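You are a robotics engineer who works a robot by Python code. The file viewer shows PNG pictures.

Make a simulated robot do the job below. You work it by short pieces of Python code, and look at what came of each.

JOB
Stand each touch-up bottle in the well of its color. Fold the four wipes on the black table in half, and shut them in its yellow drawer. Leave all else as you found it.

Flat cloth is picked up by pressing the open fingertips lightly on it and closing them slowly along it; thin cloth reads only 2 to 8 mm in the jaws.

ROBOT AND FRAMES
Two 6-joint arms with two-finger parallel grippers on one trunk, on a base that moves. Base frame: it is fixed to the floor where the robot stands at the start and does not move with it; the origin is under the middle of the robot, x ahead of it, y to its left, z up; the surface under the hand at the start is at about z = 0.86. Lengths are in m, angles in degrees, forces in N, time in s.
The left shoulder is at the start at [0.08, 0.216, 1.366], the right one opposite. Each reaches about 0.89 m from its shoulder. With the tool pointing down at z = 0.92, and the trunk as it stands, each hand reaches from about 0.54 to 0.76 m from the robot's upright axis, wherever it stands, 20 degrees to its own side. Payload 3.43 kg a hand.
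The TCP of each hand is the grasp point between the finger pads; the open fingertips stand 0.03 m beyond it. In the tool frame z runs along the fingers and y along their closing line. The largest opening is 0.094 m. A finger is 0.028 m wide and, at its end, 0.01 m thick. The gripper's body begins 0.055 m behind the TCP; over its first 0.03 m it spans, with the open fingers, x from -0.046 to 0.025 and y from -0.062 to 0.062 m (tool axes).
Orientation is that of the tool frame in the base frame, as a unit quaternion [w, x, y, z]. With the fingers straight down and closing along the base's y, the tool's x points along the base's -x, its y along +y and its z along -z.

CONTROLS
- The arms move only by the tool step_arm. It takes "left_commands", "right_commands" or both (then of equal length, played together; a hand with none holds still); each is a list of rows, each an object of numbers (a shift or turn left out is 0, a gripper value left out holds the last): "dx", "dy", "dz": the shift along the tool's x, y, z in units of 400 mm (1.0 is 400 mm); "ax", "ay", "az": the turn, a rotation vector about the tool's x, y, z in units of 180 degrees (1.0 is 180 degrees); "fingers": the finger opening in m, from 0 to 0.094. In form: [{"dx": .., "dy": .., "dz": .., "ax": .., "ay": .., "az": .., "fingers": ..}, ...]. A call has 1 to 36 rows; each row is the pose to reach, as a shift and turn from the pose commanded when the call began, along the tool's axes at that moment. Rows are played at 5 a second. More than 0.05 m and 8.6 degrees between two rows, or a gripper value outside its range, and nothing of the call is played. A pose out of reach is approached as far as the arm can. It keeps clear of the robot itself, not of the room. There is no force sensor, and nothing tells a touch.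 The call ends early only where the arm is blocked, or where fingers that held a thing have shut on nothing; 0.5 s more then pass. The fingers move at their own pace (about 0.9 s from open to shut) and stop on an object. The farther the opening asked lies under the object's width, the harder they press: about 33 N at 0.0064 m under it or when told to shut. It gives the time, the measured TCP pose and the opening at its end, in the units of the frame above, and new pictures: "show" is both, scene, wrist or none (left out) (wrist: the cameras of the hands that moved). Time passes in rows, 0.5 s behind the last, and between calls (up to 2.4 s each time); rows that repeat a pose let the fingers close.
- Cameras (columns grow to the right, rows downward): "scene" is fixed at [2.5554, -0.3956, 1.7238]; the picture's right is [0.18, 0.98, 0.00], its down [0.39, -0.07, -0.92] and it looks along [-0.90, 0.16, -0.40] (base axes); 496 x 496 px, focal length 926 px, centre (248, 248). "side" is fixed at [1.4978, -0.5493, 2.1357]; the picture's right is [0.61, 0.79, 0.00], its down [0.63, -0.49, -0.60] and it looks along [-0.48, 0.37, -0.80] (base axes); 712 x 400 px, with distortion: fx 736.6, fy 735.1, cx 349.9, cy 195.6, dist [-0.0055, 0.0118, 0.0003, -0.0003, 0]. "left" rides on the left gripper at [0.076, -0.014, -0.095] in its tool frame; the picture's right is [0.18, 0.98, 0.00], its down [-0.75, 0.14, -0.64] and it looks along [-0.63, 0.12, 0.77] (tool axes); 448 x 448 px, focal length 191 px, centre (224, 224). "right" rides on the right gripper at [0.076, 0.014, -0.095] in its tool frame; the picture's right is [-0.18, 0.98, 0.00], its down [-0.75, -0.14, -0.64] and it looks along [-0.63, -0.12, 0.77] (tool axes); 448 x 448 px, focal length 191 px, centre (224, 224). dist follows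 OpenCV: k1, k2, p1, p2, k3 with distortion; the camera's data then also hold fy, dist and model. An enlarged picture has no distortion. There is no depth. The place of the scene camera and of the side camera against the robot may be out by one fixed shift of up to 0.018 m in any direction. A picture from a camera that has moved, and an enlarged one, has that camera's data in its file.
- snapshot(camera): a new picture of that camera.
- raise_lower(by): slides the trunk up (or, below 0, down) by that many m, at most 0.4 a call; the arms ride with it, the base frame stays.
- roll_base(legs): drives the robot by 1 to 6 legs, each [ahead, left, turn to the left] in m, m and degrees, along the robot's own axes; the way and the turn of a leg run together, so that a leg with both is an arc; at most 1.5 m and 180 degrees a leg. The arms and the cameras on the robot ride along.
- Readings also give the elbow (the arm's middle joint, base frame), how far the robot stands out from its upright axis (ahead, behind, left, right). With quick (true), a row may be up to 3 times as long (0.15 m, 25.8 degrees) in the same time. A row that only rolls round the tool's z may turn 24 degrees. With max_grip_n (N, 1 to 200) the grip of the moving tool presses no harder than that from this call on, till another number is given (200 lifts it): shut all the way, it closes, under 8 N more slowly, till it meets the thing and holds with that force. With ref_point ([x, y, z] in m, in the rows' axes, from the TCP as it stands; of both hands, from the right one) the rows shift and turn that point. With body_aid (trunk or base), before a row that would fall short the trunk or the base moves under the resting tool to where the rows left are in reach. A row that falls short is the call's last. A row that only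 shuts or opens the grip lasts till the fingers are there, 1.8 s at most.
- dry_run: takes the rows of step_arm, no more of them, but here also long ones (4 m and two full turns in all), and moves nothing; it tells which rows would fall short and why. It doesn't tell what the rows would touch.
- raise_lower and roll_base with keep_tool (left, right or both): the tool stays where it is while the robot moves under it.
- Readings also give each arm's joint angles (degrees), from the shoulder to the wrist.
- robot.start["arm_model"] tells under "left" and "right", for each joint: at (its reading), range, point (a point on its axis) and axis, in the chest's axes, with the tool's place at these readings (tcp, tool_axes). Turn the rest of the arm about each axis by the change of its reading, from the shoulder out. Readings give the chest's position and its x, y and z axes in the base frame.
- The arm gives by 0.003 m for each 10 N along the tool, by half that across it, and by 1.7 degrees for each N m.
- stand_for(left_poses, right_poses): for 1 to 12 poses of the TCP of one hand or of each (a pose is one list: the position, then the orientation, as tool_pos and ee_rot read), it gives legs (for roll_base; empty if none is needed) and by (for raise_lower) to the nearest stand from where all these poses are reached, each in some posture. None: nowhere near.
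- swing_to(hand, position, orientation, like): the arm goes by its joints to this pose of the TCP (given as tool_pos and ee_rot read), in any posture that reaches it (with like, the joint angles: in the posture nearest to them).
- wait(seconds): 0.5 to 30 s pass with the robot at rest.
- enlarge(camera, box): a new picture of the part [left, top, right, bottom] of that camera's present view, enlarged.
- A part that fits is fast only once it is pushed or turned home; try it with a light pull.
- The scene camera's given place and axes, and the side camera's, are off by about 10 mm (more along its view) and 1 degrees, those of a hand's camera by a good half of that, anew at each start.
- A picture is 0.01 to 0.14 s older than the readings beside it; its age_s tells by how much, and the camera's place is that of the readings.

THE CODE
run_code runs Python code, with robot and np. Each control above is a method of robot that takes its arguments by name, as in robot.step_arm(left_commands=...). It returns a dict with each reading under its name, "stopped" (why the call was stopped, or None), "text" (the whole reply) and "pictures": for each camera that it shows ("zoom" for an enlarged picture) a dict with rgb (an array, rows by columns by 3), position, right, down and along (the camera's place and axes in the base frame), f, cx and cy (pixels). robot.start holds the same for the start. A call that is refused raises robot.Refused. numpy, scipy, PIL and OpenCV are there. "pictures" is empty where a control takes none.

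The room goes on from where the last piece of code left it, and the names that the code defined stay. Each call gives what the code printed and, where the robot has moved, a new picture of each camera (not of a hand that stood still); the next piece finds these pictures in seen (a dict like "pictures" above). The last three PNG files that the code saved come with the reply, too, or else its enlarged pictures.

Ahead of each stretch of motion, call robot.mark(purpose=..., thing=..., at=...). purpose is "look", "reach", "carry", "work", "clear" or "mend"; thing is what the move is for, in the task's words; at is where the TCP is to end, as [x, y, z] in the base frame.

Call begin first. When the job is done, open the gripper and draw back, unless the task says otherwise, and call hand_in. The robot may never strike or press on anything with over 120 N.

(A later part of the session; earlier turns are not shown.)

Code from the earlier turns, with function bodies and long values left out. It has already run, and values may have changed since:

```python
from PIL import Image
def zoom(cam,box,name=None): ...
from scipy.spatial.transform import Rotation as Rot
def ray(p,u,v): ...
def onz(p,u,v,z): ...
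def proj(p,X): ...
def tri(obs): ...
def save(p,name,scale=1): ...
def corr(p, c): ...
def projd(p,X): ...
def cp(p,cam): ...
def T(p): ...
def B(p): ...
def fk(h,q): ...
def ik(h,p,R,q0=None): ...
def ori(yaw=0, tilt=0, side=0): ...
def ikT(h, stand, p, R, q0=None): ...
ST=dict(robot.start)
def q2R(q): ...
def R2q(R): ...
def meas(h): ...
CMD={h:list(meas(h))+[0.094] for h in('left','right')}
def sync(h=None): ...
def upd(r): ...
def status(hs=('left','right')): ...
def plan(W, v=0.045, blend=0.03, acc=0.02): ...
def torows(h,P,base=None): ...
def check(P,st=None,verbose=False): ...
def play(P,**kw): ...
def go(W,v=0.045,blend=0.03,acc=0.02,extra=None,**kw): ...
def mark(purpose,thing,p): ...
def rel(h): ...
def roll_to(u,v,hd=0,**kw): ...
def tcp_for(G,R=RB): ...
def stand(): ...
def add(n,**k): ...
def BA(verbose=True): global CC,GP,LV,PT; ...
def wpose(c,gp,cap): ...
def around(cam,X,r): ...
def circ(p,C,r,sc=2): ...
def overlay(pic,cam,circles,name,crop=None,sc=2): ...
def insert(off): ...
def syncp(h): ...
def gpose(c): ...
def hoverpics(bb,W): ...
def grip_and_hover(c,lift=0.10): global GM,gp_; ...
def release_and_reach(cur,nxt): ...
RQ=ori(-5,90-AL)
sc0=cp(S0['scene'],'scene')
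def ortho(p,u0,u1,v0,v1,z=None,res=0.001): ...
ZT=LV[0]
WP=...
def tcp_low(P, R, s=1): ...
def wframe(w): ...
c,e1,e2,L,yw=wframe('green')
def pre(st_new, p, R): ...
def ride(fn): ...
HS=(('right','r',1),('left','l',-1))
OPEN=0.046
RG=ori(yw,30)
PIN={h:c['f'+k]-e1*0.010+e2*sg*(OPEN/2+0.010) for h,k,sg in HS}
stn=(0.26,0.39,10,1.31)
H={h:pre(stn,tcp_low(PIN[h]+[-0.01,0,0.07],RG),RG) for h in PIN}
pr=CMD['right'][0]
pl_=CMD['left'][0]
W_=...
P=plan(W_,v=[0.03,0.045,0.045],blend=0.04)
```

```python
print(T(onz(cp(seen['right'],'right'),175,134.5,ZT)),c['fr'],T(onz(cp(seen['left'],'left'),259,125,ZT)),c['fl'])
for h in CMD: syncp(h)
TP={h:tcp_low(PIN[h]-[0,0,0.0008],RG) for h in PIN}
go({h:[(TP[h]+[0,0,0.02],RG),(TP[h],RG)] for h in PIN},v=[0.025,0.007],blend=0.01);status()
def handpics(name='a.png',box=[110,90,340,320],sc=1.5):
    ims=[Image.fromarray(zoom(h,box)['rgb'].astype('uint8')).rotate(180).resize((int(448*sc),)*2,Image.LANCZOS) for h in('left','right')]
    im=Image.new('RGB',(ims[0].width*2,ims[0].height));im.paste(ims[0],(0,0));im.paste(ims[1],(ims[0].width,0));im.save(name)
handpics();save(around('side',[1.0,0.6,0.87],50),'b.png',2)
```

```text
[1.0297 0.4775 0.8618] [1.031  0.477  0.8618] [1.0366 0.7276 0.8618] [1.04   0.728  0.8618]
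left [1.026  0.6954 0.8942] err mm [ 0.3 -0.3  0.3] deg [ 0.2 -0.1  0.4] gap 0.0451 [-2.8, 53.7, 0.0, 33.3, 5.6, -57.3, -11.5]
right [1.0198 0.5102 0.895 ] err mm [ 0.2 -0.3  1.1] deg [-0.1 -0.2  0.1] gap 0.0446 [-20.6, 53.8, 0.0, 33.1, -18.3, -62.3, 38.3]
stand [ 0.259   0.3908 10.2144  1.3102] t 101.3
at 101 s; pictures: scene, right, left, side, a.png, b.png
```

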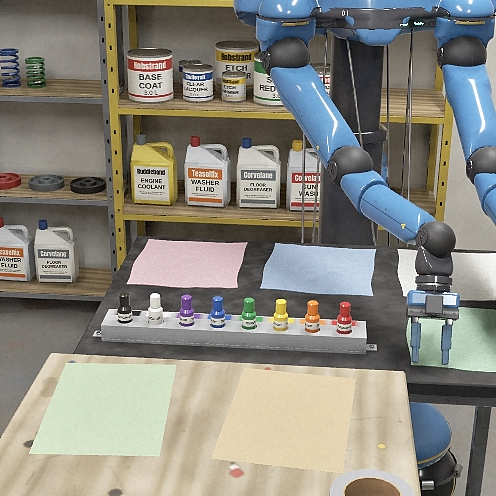

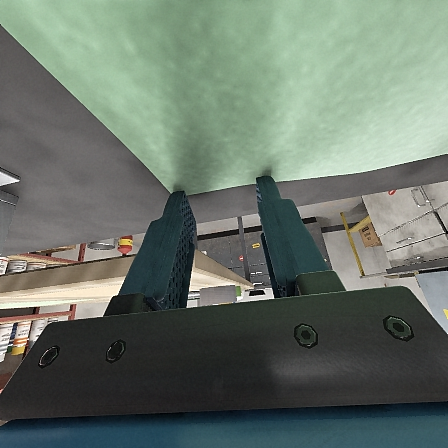

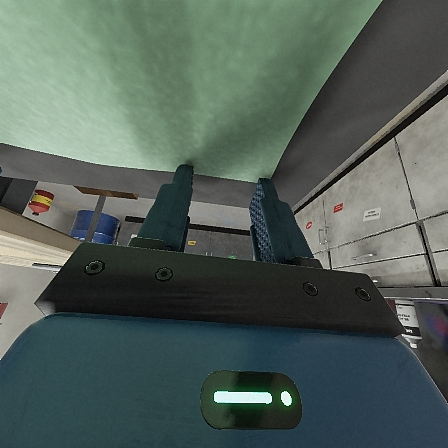

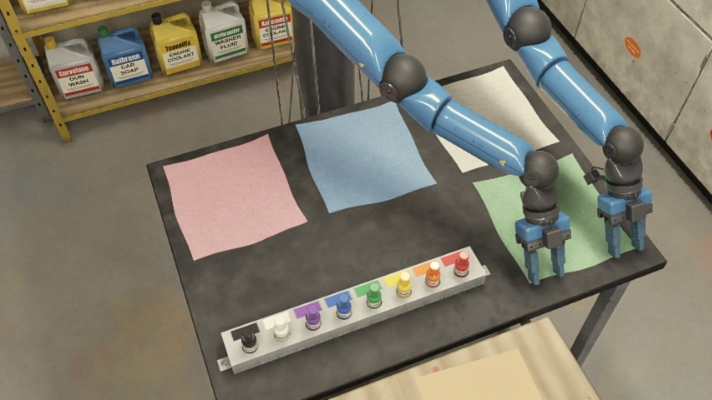

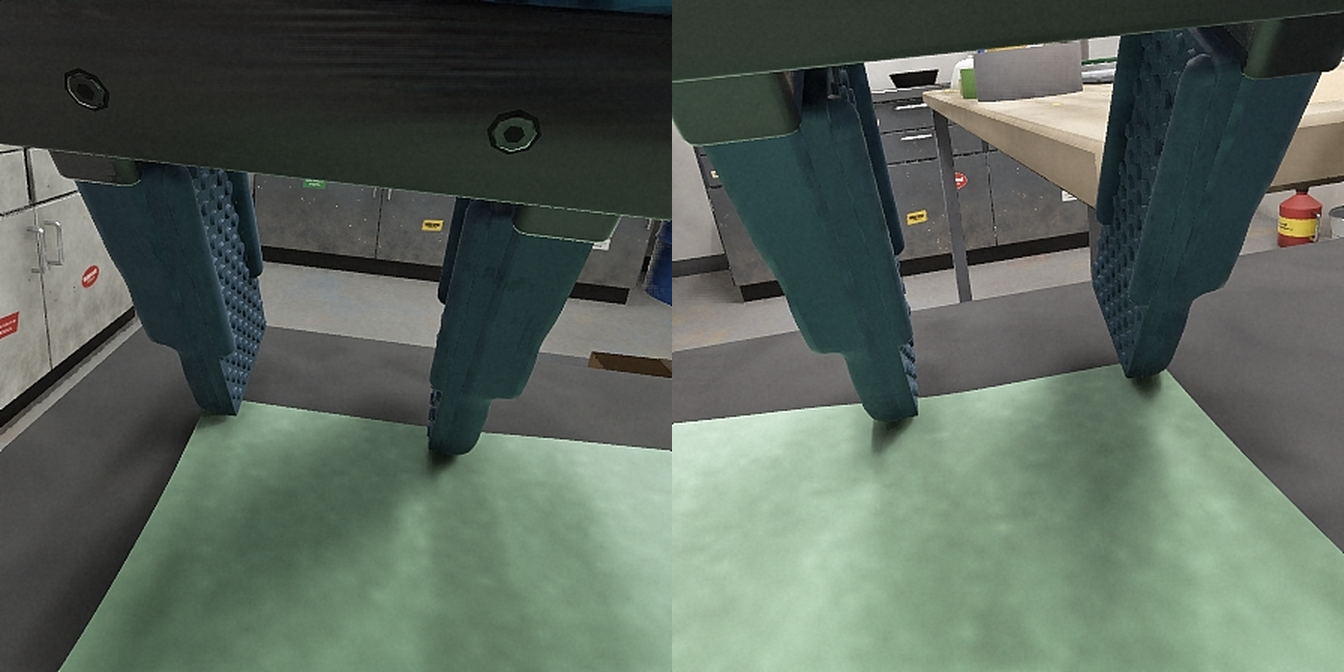

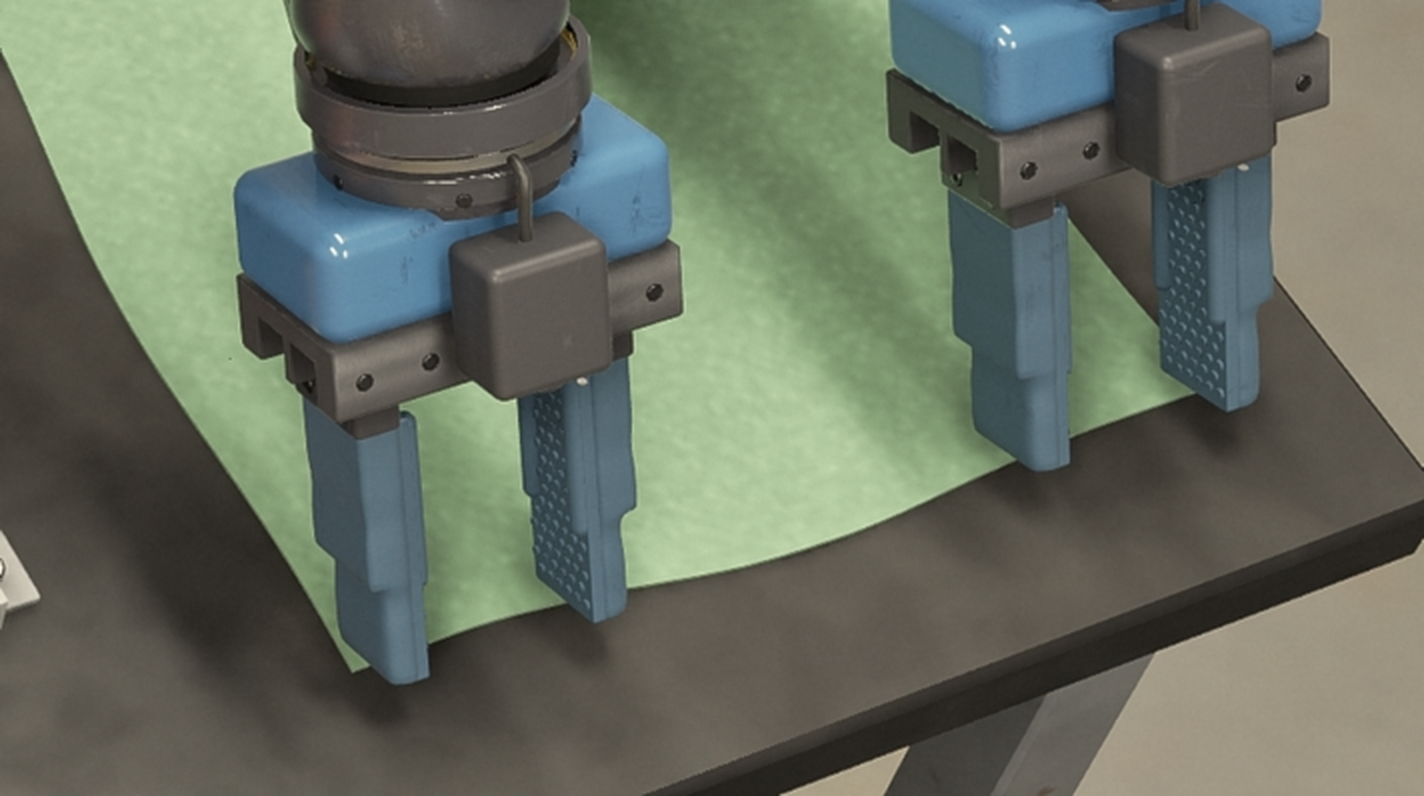

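```python
play({h:[(TP[h]-[0,0,0.0025],RG,OPEN)] for h in PIN});status();handpics(box=[150,130,300,280])
```

```text
left [1.0259 0.6953 0.8941] err mm [ 0.2 -0.3  2.7] deg [ 0.1 -0.3  0.4] gap 0.0451 [-2.7, 53.9, 0.0, 32.6, 5.7, -56.8, -11.6]
right [1.0198 0.5102 0.8948] err mm [ 0.2 -0.3  3.4] deg [-0.2 -0.4  0.1] gap 0.0446 [-20.6, 54.1, 0.0, 32.3, -18.4, -61.6, 38.5]
stand [ 0.2578  0.3906 10.2144  1.3102] t 101.7
at 102 s; pictures: scene, side, a.png
```

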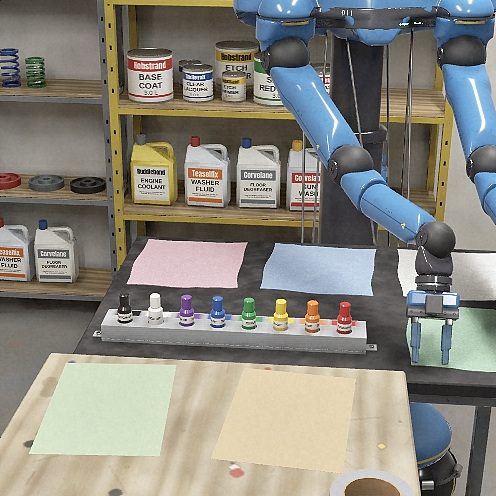

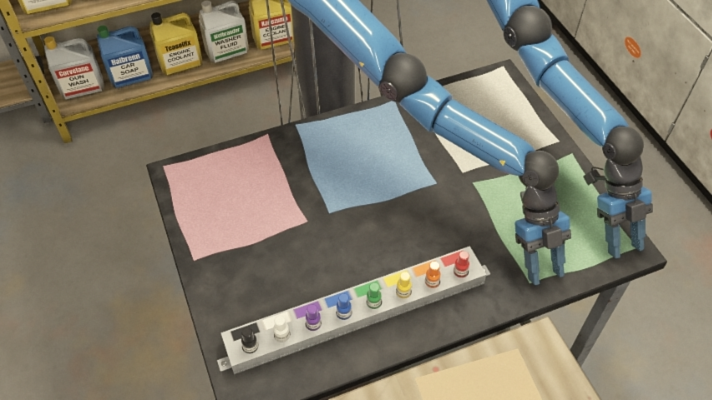

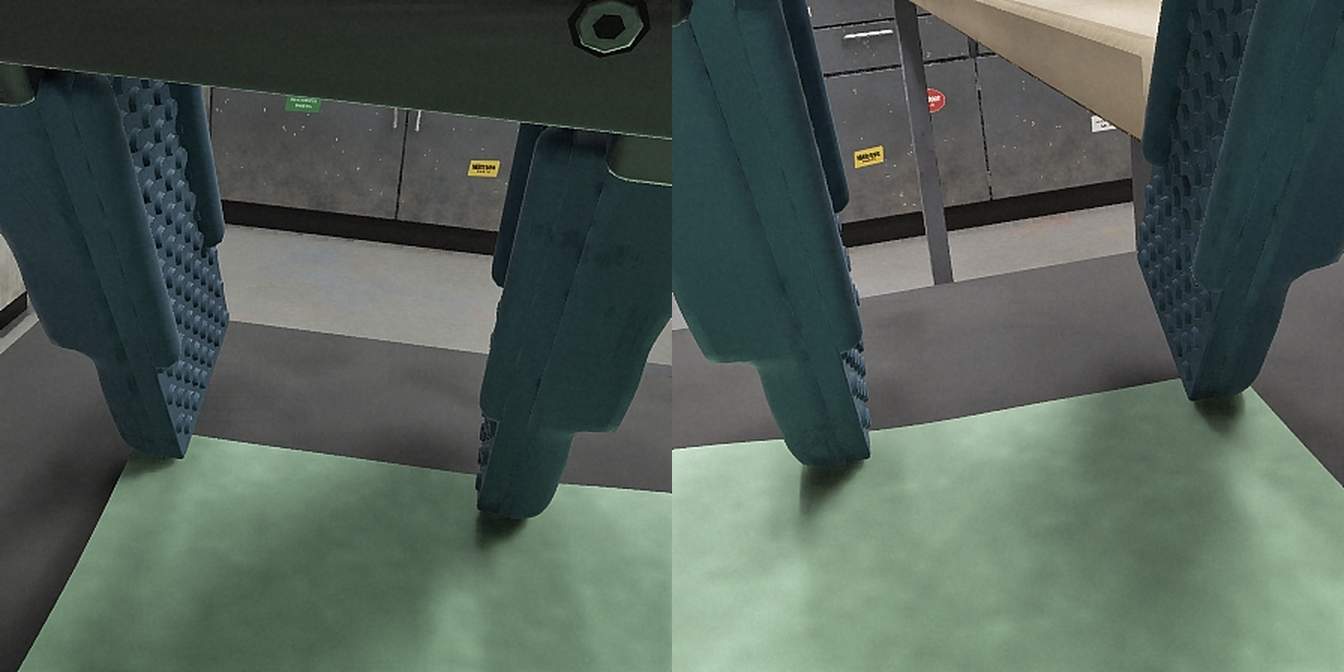

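```python
def pinch_rows(TP,R,e2,opn,dz,inward=1.0,n=9):
    P={}
    fs=list(np.linspace(opn,0,n+1)[1:])+[0,0]
    for h,k,sg in HS:
        if h not in TP: continue
        P[h]=[(TP[h]+e2*sg*inward*(opn-0.004)/2*min(1,i/n)-[0,0,dz],R,float(f)) for i,f in enumerate(fs)]
    return P
mark('work','green wipe',TP['right']+e2*0.02)
play(pinch_rows(TP,RG,e2,OPEN,0.0015),max_grip_n=200);status()
handpics();save(around('side',[0.95,0.6,0.87],65),'b.png',2)
```

```text
left [1.0247 0.6755 0.8941] err mm [0.  0.9 1.7] deg [ 0.4 -0.4  0.1] gap 0.0027 [-4.6, 52.2, 0.0, 36.1, 4.3, -58.3, -9.5]
right [1.0195 0.5291 0.8948] err mm [-1.1 -2.4  2.4] deg [-0.6 -0.2 -0.3] gap 0.0022 [-22.1, 61.9, 0.0, 16.4, -21.2, -55.1, 43.8]
stand [ 0.2583  0.3909 10.232   1.3101] t 104.0
at 104 s; pictures: scene, right, left, side, a.png, b.png
```

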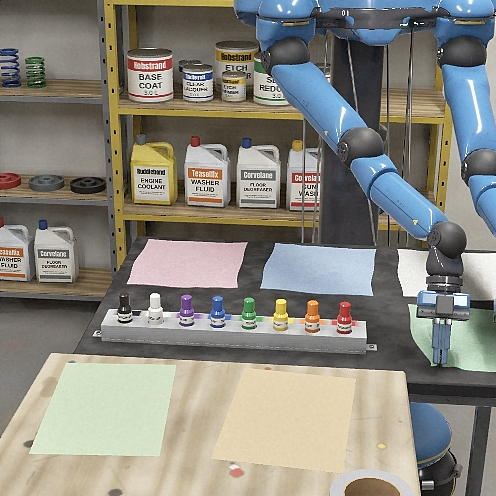

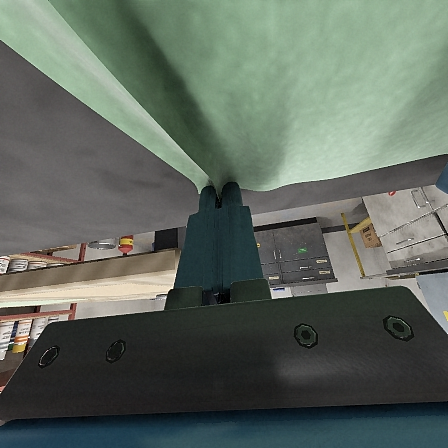

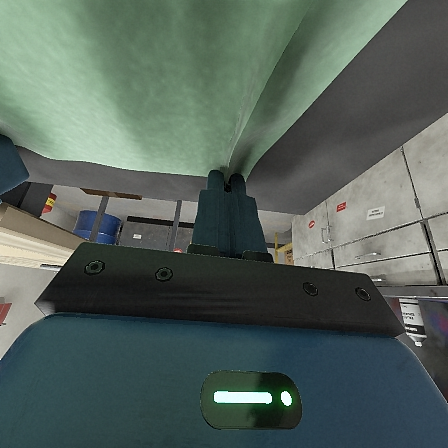

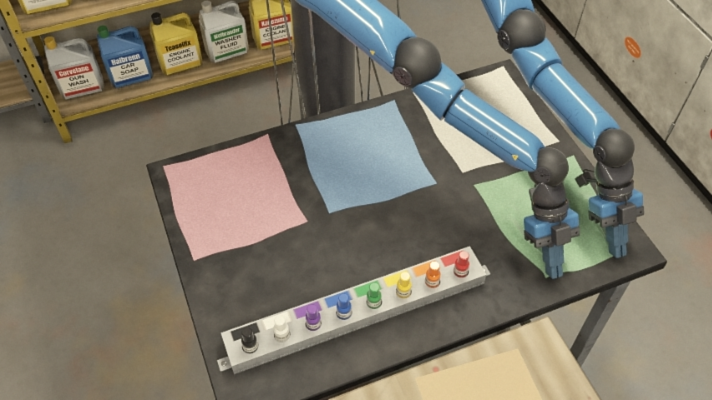

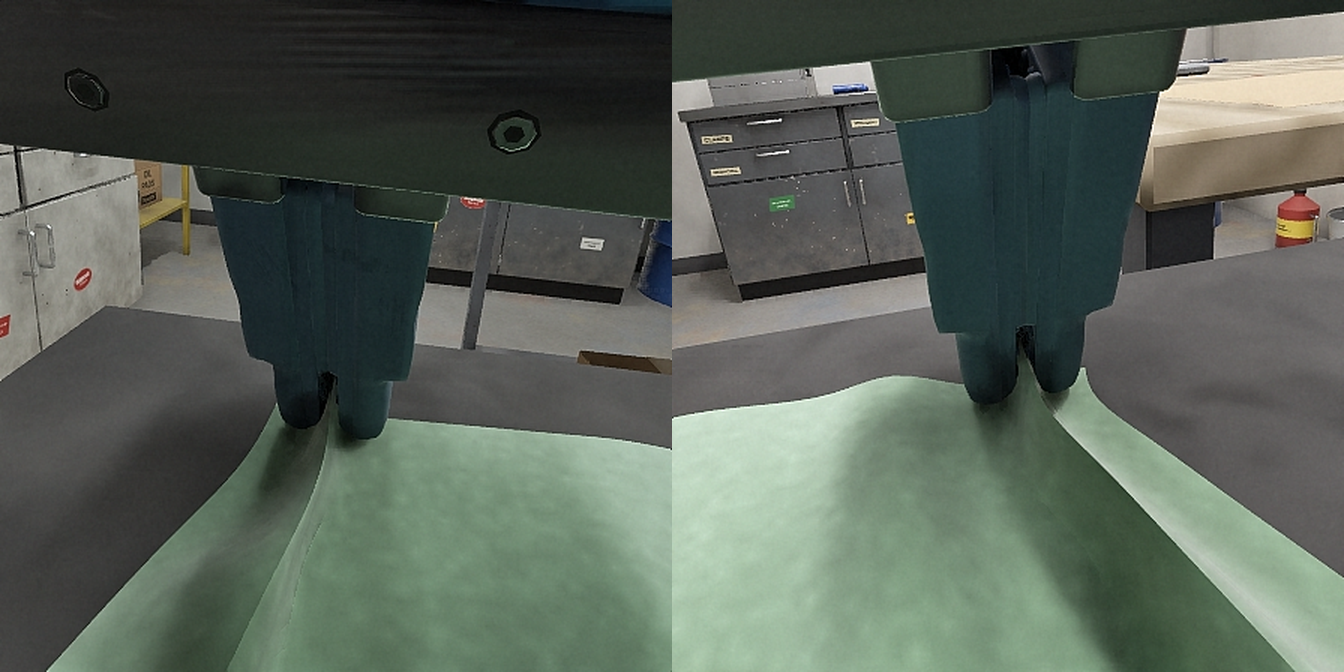

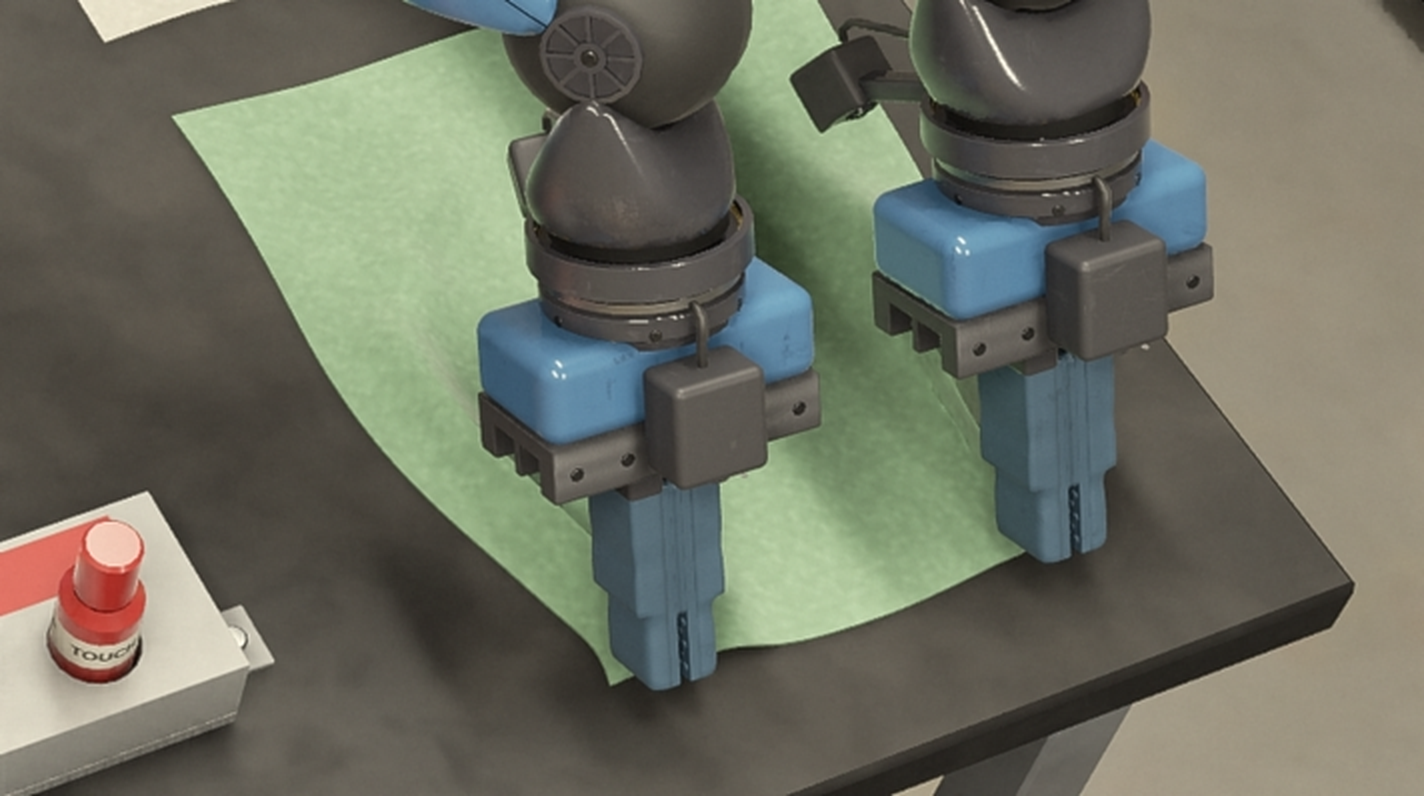

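```python
def low(h):
    p,R,_=CMD[h];return p+R[:,2]*0.03+R[:,0]*0.014
def arc(e1,yw,a,b,th0,th1,t0,t1,zend=0.0,n=12,L0=None):
    W={}
    for h in ('right','left'):
        s=(L0[h] if L0 else low(h)).copy();s[2]=ZT;C=s-e1*a;W[h]=[]
        for th in np.linspace(th0,th1,n+1)[1:]:
            R=ori(yw,t0+(t1-t0)*th/180)
            W[h].append((tcp_low(C+e1*a*np.cos(np.radians(th))+[0,0,b*np.sin(np.radians(th))+zend*th/180],R),R,0.0))
    return W
L0_={h:low(h) for h in CMD};print(L0_)
Wd=arc(e1,yw,L/2-0.010,0.108,0,165,30,46)
mark('work','green wipe',Wd['right'][-1][0])
go(Wd,v=0.028,blend=0.02,acc=0.01);status()
handpics(box=[40,0,400,360]);save(around('side',[0.85,0.6,0.87],65),'b.png',2);save(zoom('scene',[356,250,496,390]),'c.png',1.5)
```

```text
{'left': array([1.0275, 0.6745, 0.8595]), 'right': array([1.0235, 0.5314, 0.8595])}
left [0.7686 0.6853 0.9202] err mm [ 0.9 -1.1 -0.7] deg [ 0.  -0.1  0.4] gap 0.0027 [2.6, -0.2, 0.0, 118.6, 10.9, -74.9, -13.7]
right [0.7636 0.5444 0.9204] err mm [-0.   1.1 -0.5] deg [-0.3 -0.  -0.2] gap 0.0022 [-45.6, 14.9, 0.0, 99.4, -37.0, -87.8, 51.0]
stand [ 0.2594  0.3912 10.2149  1.3101] t 108.1
at 108 s; pictures: scene, right, left, side, a.png, b.png, c.png
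```

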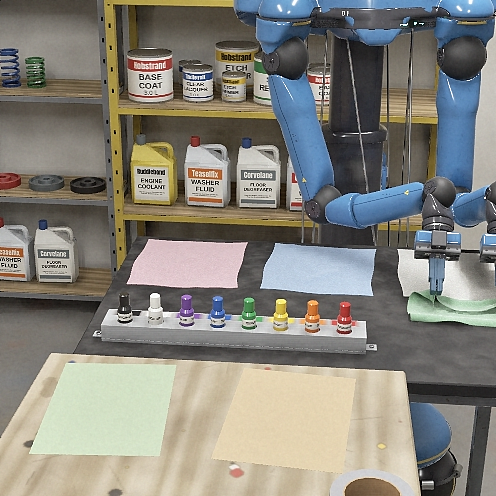

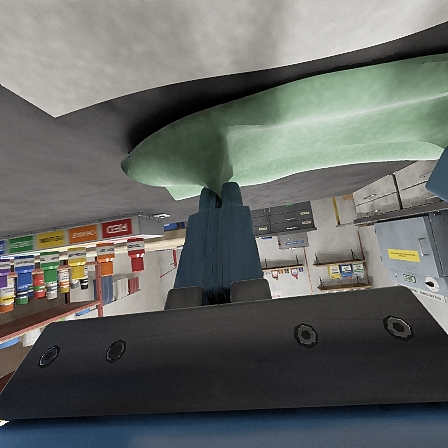

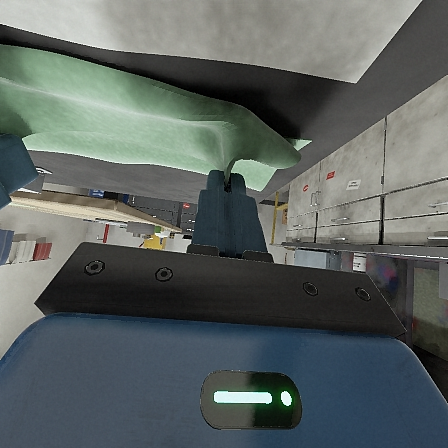

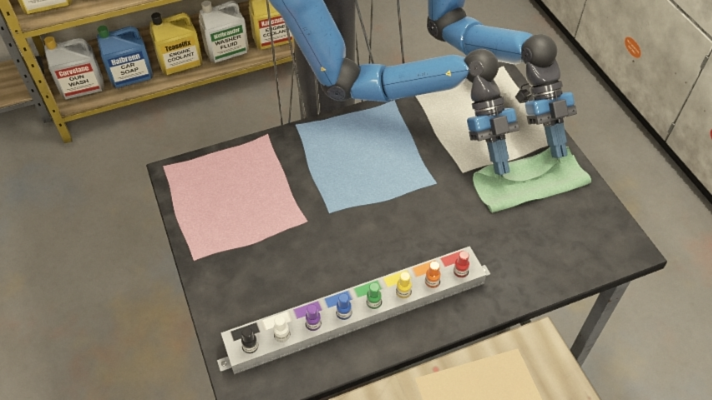

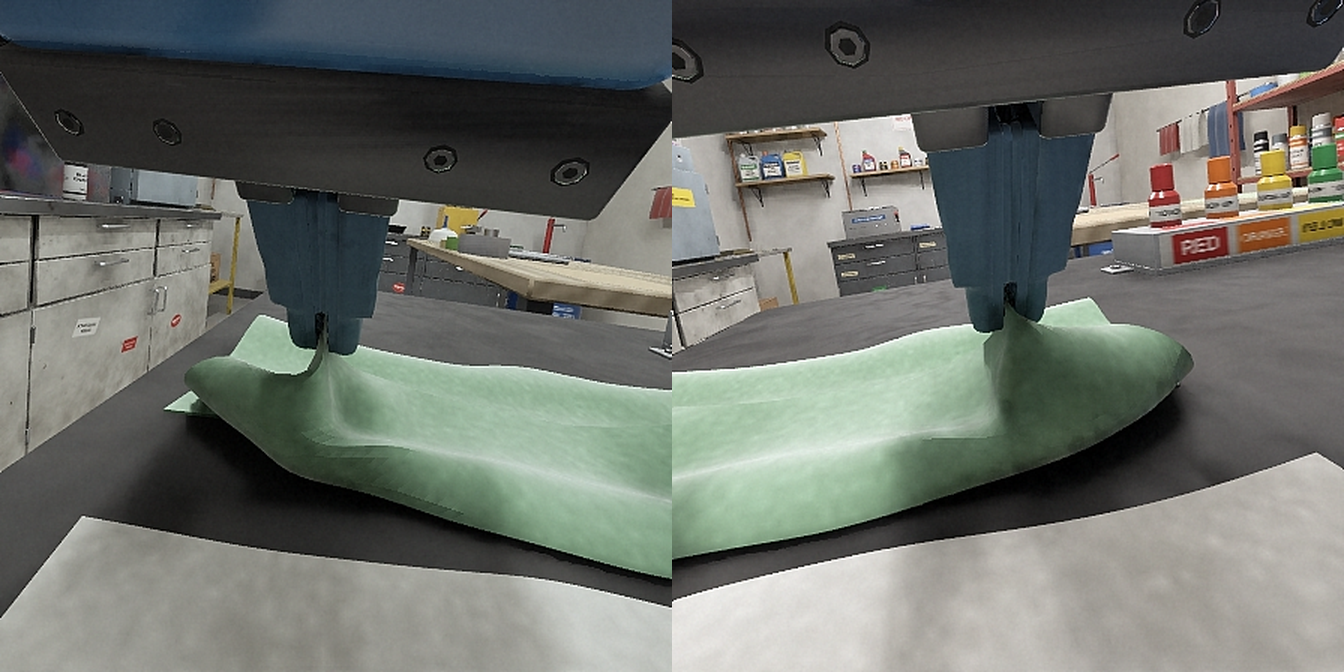

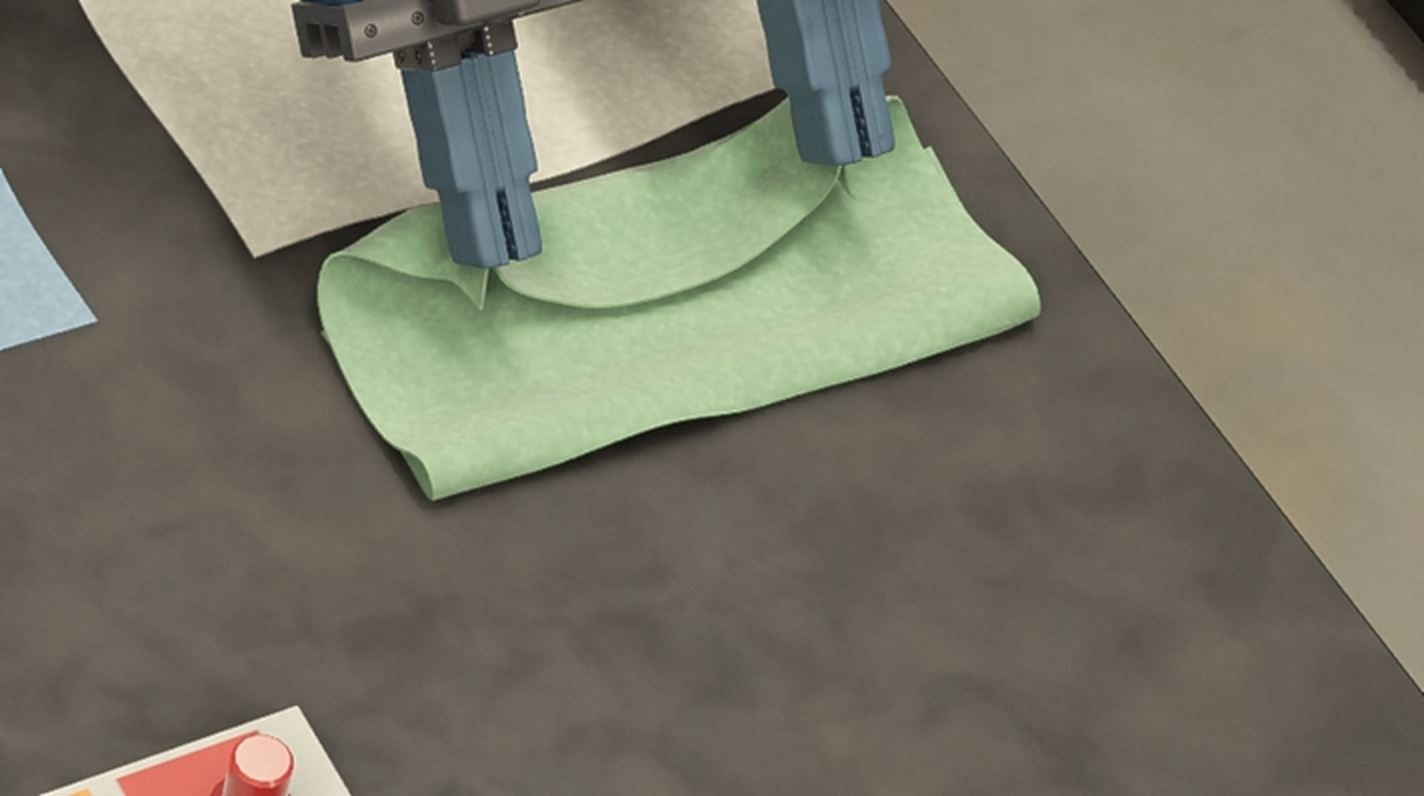

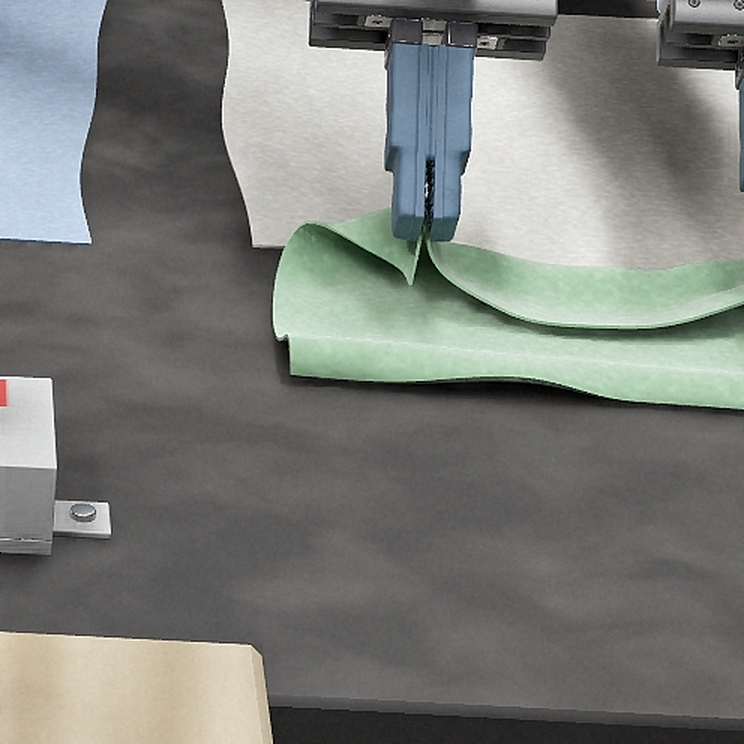

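```python
def lows(du,z,t,dv=0.0):
    # both hands: low point du along e1 from the pinch place, z above the table
    R=ori(yw,t);return {h:(tcp_low(np.r_[(L0_[h]+e1*du-e2*sg*dv)[:2],ZT+z],R),R,0.0) for h,k,sg in HS}
def seq(*a): return {h:[x[h] for x in a] for h in a[0]}
Wd=seq(lows(-0.225,0.10,58),lows(-0.165,0.14,72),lows(-0.11,0.125,78))
P=plan(Wd,v=0.028,blend=0.04,acc=0.01);assert check(P,verbose=True)
mark('mend','green wipe',Wd['right'][-1][0])
play(P);status()
save(around('side',[0.85,0.6,0.90],65),'b.png',2);save(zoom('scene',[356,220,496,360]),'c.png',1.5)
```

```text
right rows 10 worst 0.0 min [-46.  15.   0.  89. -63. -87.  49.] max [-38.  20.   0. 104. -38. -59.  59.] elbow z 0.969
left rows 10 worst 0.0 min [  0.  -0.   0. 105.  12. -75. -20.] max [  3.   9.   0. 123.  21. -38. -14.] elbow z 0.948
left [0.8917 0.6802 1.0063] err mm [ 0.4 -0.5 -0.4] deg [ 0.  -0.   0.4] gap 0.0027 [0.0, 8.7, 0.0, 104.6, 20.3, -37.4, -19.1]
right [0.8873 0.5388 1.0065] err mm [ 0.1  1.2 -0.2] deg [-0.1  0.1  0.2] gap 0.0022 [-38.5, 20.0, 0.0, 88.8, -62.6, -59.2, 59.1]
stand [ 0.2595  0.3912 10.2149  1.3101] t 111.0
at 111 s; pictures: scene, right, left, side, b.png, c.png
```

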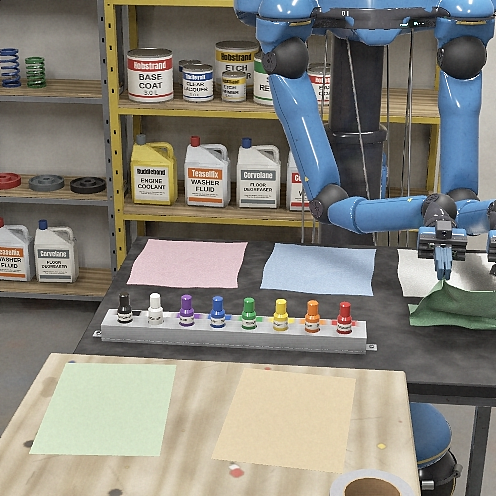

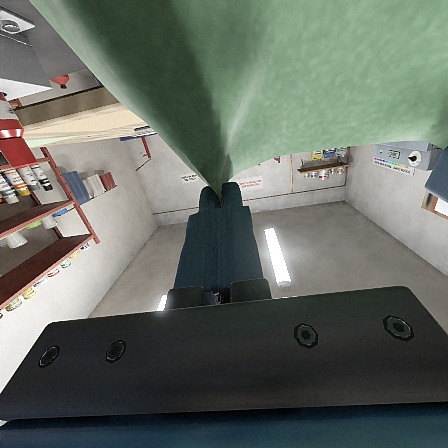

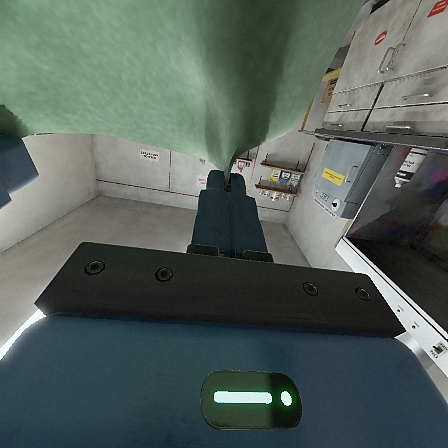

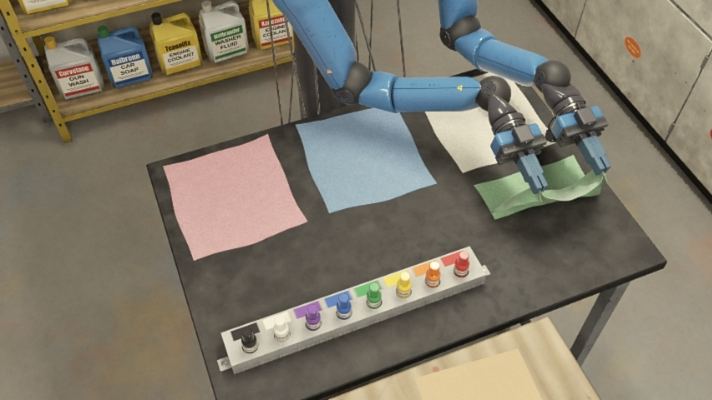

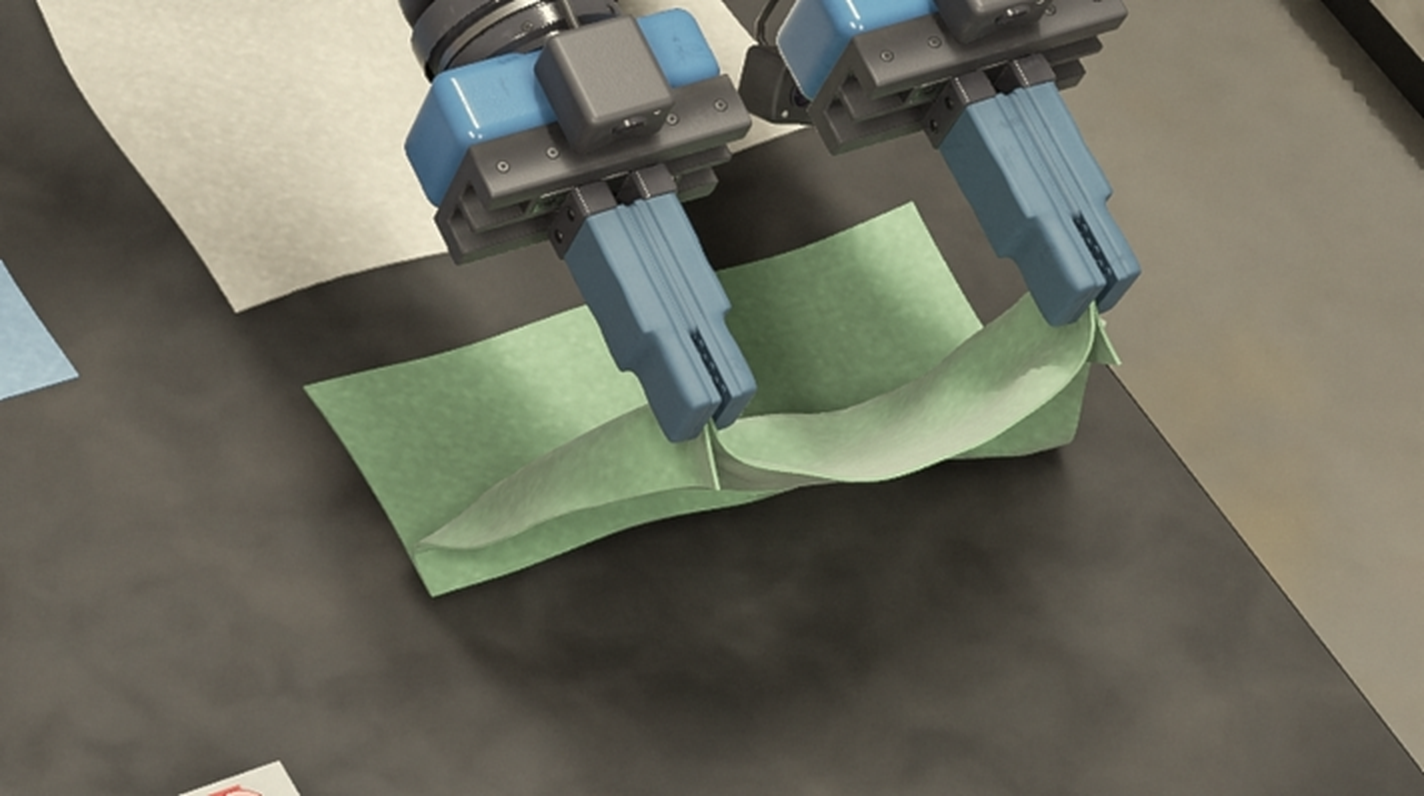

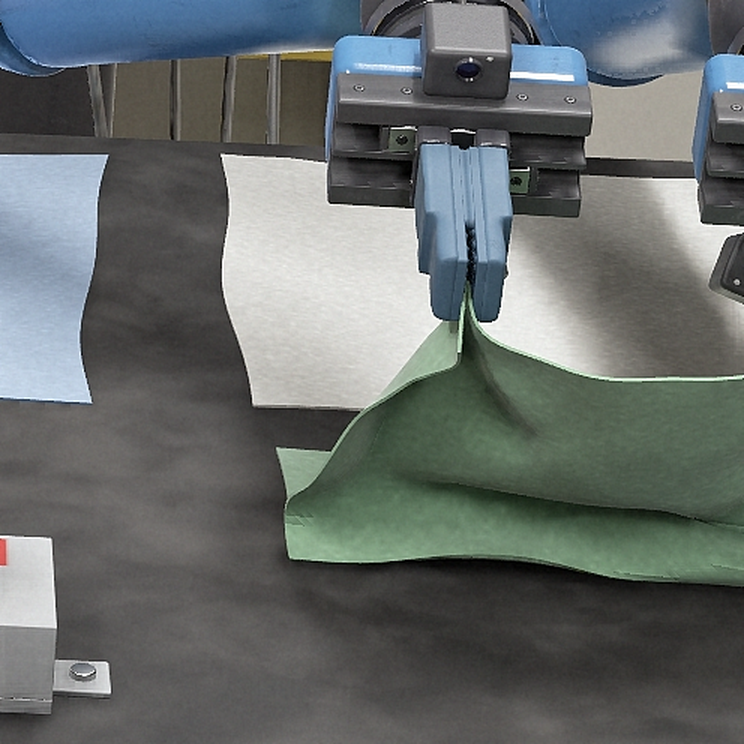

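```python
zs=cp(around('side',[0.85,0.6,0.90],65),'side');zc_=cp(zoom('scene',[356,220,496,360]),'scene')
def t2(a,b):
    X,e=tri([(zs,a[0]/2,a[1]/2),(zc_,b[0]/1.5,b[1]/1.5)]);return T(X)-[0,0,ZT],np.round(e,4)
print('near r',t2((304,386),(276,448)),'crease r',t2((432,596),(289,559)),'kink',t2((416,547),(287,502)),'corner',t2((716,489),(461,364)),sep='\n')
print('near l',T(onz(zs,914/2,203/2,ZT)),'crease l',T(onz(zs,1073/2,441/2,ZT+0.004)),low('right'),low('left'))
```

```text
near r
(array([ 0.7655,  0.4887, -0.0001]), array([0.0003, 0.0003]))
crease r
(array([0.8657, 0.4866, 0.0005]), array([0.0003, 0.0003]))
kink
(array([0.8551, 0.484 , 0.019 ]), array([0.0011, 0.0011]))
corner
(array([0.9284, 0.5363, 0.1156]), array([0.0007, 0.0007]))
near l [0.7732 0.7408 0.8618] crease l [0.893  0.7304 0.8658] [0.9136 0.5364 0.9868] [0.9177 0.6795 0.9868]
at 111 s; pictures: 154_zoom.png, 155_zoom.png
```

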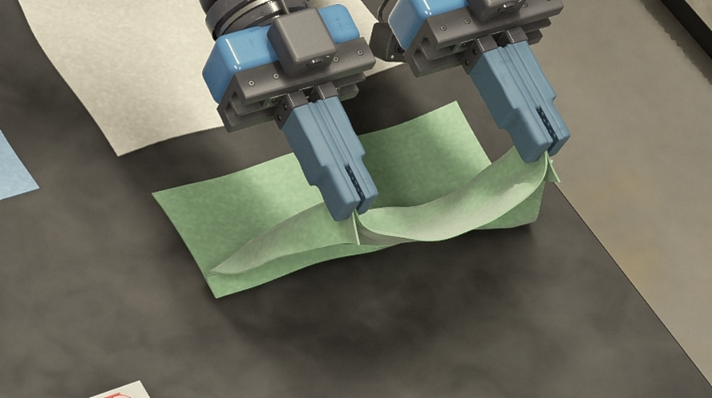

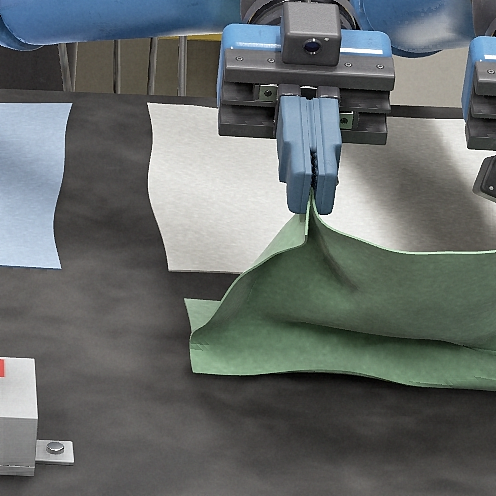

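```python
Wd=seq(lows(-0.125,0.20,70),lows(-0.095,0.275,60))
P=plan(Wd,v=0.028,blend=0.05,acc=0.01);assert check(P,verbose=True)
mark('work','green wipe',Wd['right'][-1][0])
play(P);status()
def views(X,r1=75,box=None):
    global zs,zc_
    z=around('side',X,r1);save(z,'b.png',2);zs=cp(z,'side')
    c=projd(sc0,B(X));r=r1*1.1;l=int(np.clip(c[0]-r,0,496-2*r));t=int(np.clip(c[1]-r,0,496-2*r))
    z=zoom('scene',box or [l,t,int(l+2*r),int(t+2*r)]);save(z,'c.png',1.5);zc_=cp(z,'scene')
views([0.88,0.6,0.97],80)
```

```text
right rows 8 worst 0.0 min [-39.  20.   0.  90. -61. -89.  29.] max [-34.  40.   0. 100. -40. -61.  57.] elbow z 0.983
left rows 8 worst 0.0 min [ -1.   9.   0. 106.  10. -86. -18.] max [  0.  33.   0. 116.  20. -40.  -7.] elbow z 0.958
left [0.9137 0.679  1.1633] err mm [ 0.  -0.7 -0.6] deg [0.3 0.1 0.5] gap 0.0027 [-1.4, 33.2, 0.0, 111.9, 9.5, -85.6, -6.5]
right [0.9096 0.5378 1.1636] err mm [-0.   1.2 -0.3] deg [-0.3  0.1 -0.2] gap 0.0022 [-34.6, 40.0, 0.0, 97.8, -39.9, -88.9, 29.6]
stand [ 0.2596  0.3911 10.2149  1.3101] t 113.3
at 114 s; pictures: scene, right, left, side, b.png, c.png
```

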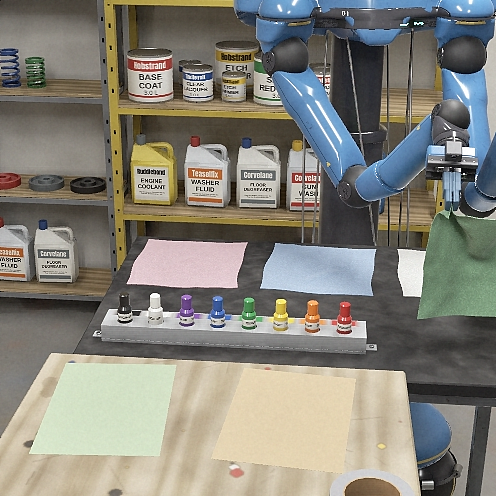

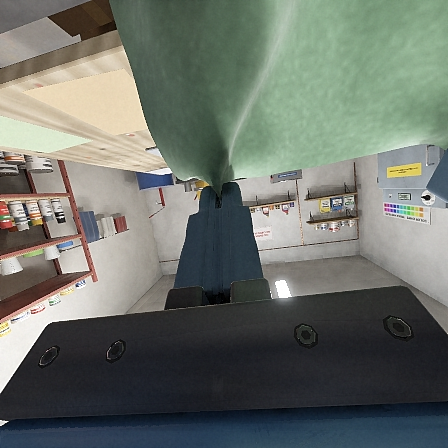

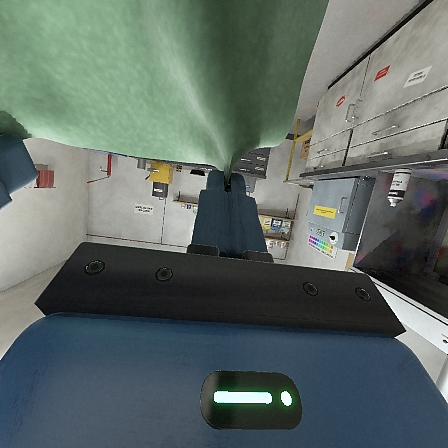

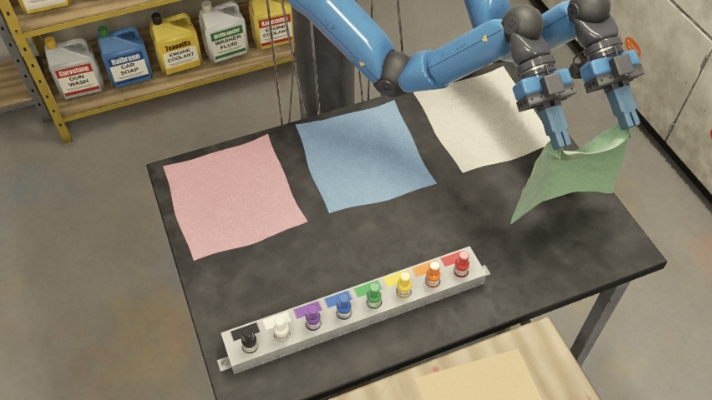

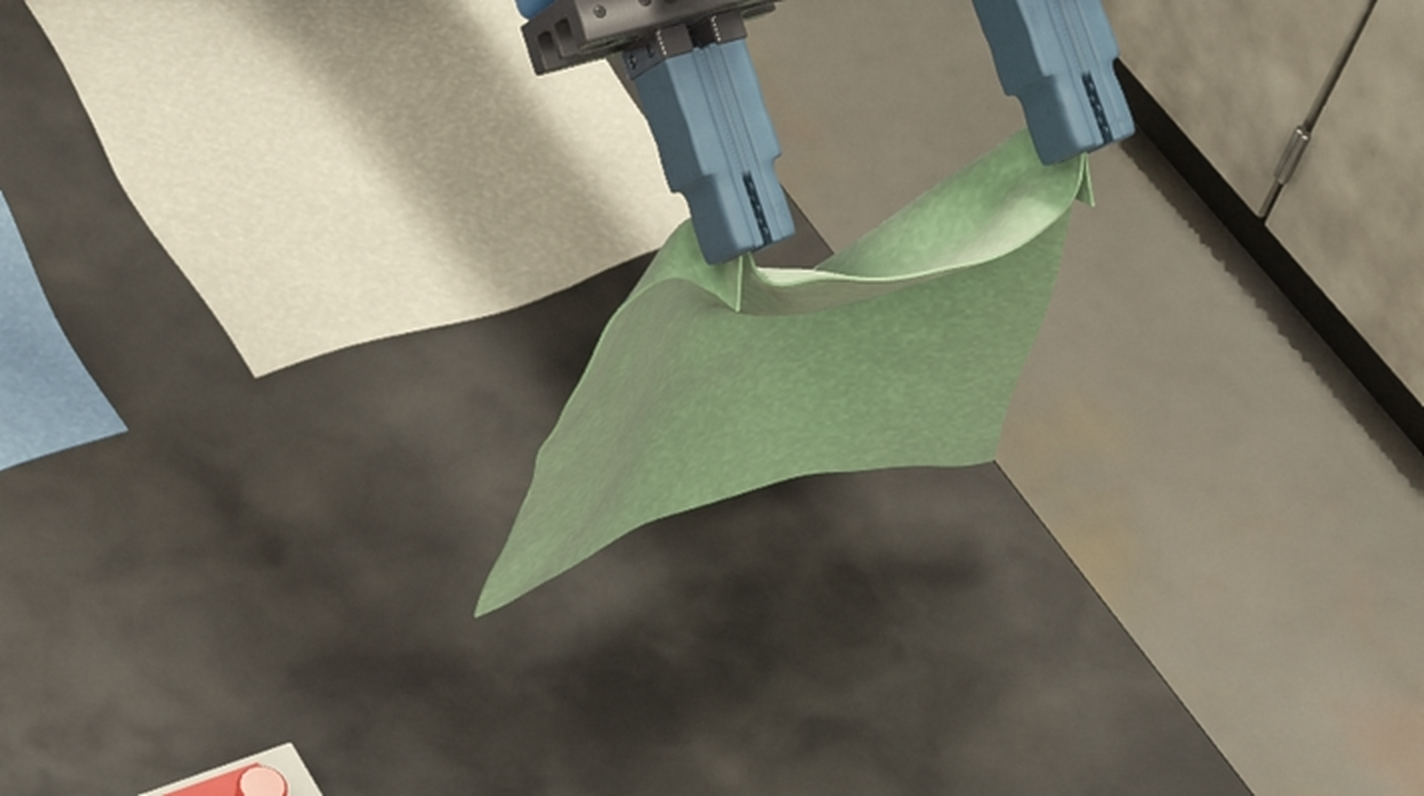

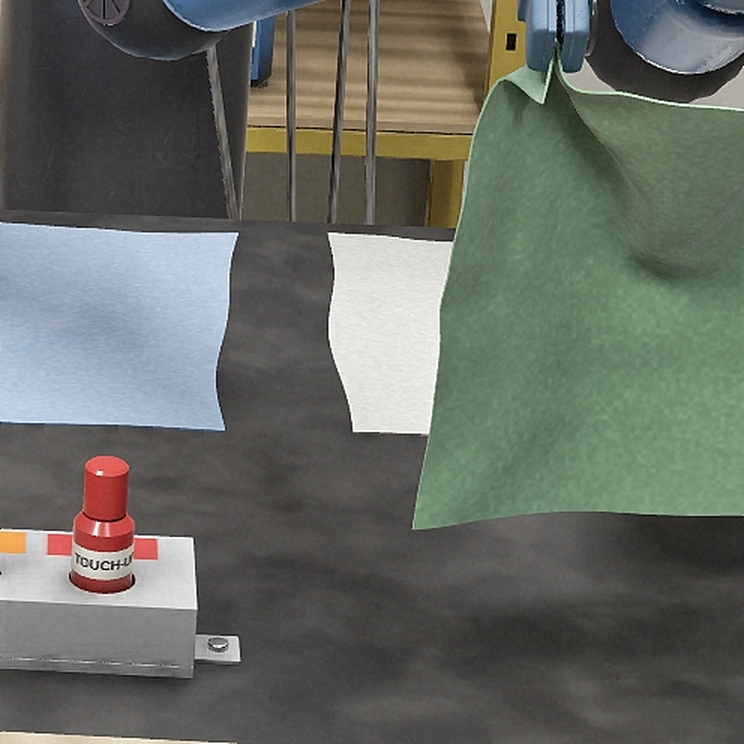

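```python
X,_=t2((475,616),(413,528));print(X,_,low('right'),low('left'))
for u in [(640,524),(810,475),(995,460)]: print(u,T(onz(zs,u[0]/2,u[1]/2,ZT+X[2]+0.003)))
```

```text
[0.8943 0.4958 0.0291] [0.0011 0.0011] [0.9286 0.5357 1.1368] [0.9326 0.6789 1.1368]
(640, 524) [0.8804 0.582  0.8939]
(810, 475) [0.8848 0.6636 0.8939]
(995, 460) [0.9076 0.7421 0.8939]
at 114 s; pictures: none, as the robot has not moved
```

```python
Wd=seq(lows(-0.098,0.25,60),lows(-0.228,0.125,60))
P=plan(Wd,v=0.022,blend=0.015,acc=0.01);assert check(P,verbose=True)
mark('work','green wipe',Wd['right'][-1][0])
play(P);status();views([0.83,0.6,0.92],70)
```

```text
right rows 11 worst 0.0 min [-48.  16.   0.  98. -49. -88.  30.] max [-35.  39.   0. 107. -40. -85.  47.] elbow z 0.972
left rows 11 worst 0.0 min [ -1.   1.   0. 112.  10. -84. -14.] max [  4.  32.   0. 128.  15. -70.  -7.] elbow z 0.948
left [0.7813 0.6856 1.0136] err mm [ 0.5 -0.2 -0.3] deg [ 0.2 -0.1  0.4] gap 0.0027 [3.6, 0.6, 0.0, 127.7, 14.6, -69.9, -13.5]
right [0.7765 0.5439 1.0133] err mm [-0.3  1.2 -0.6] deg [-0.3  0.  -0.2] gap 0.0022 [-48.0, 16.3, 0.0, 106.9, -49.6, -85.7, 47.1]
stand [ 0.2594  0.3912 10.2144  1.3101] t 117.1
at 118 s; pictures: scene, right, left, side, b.png, c.png
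```

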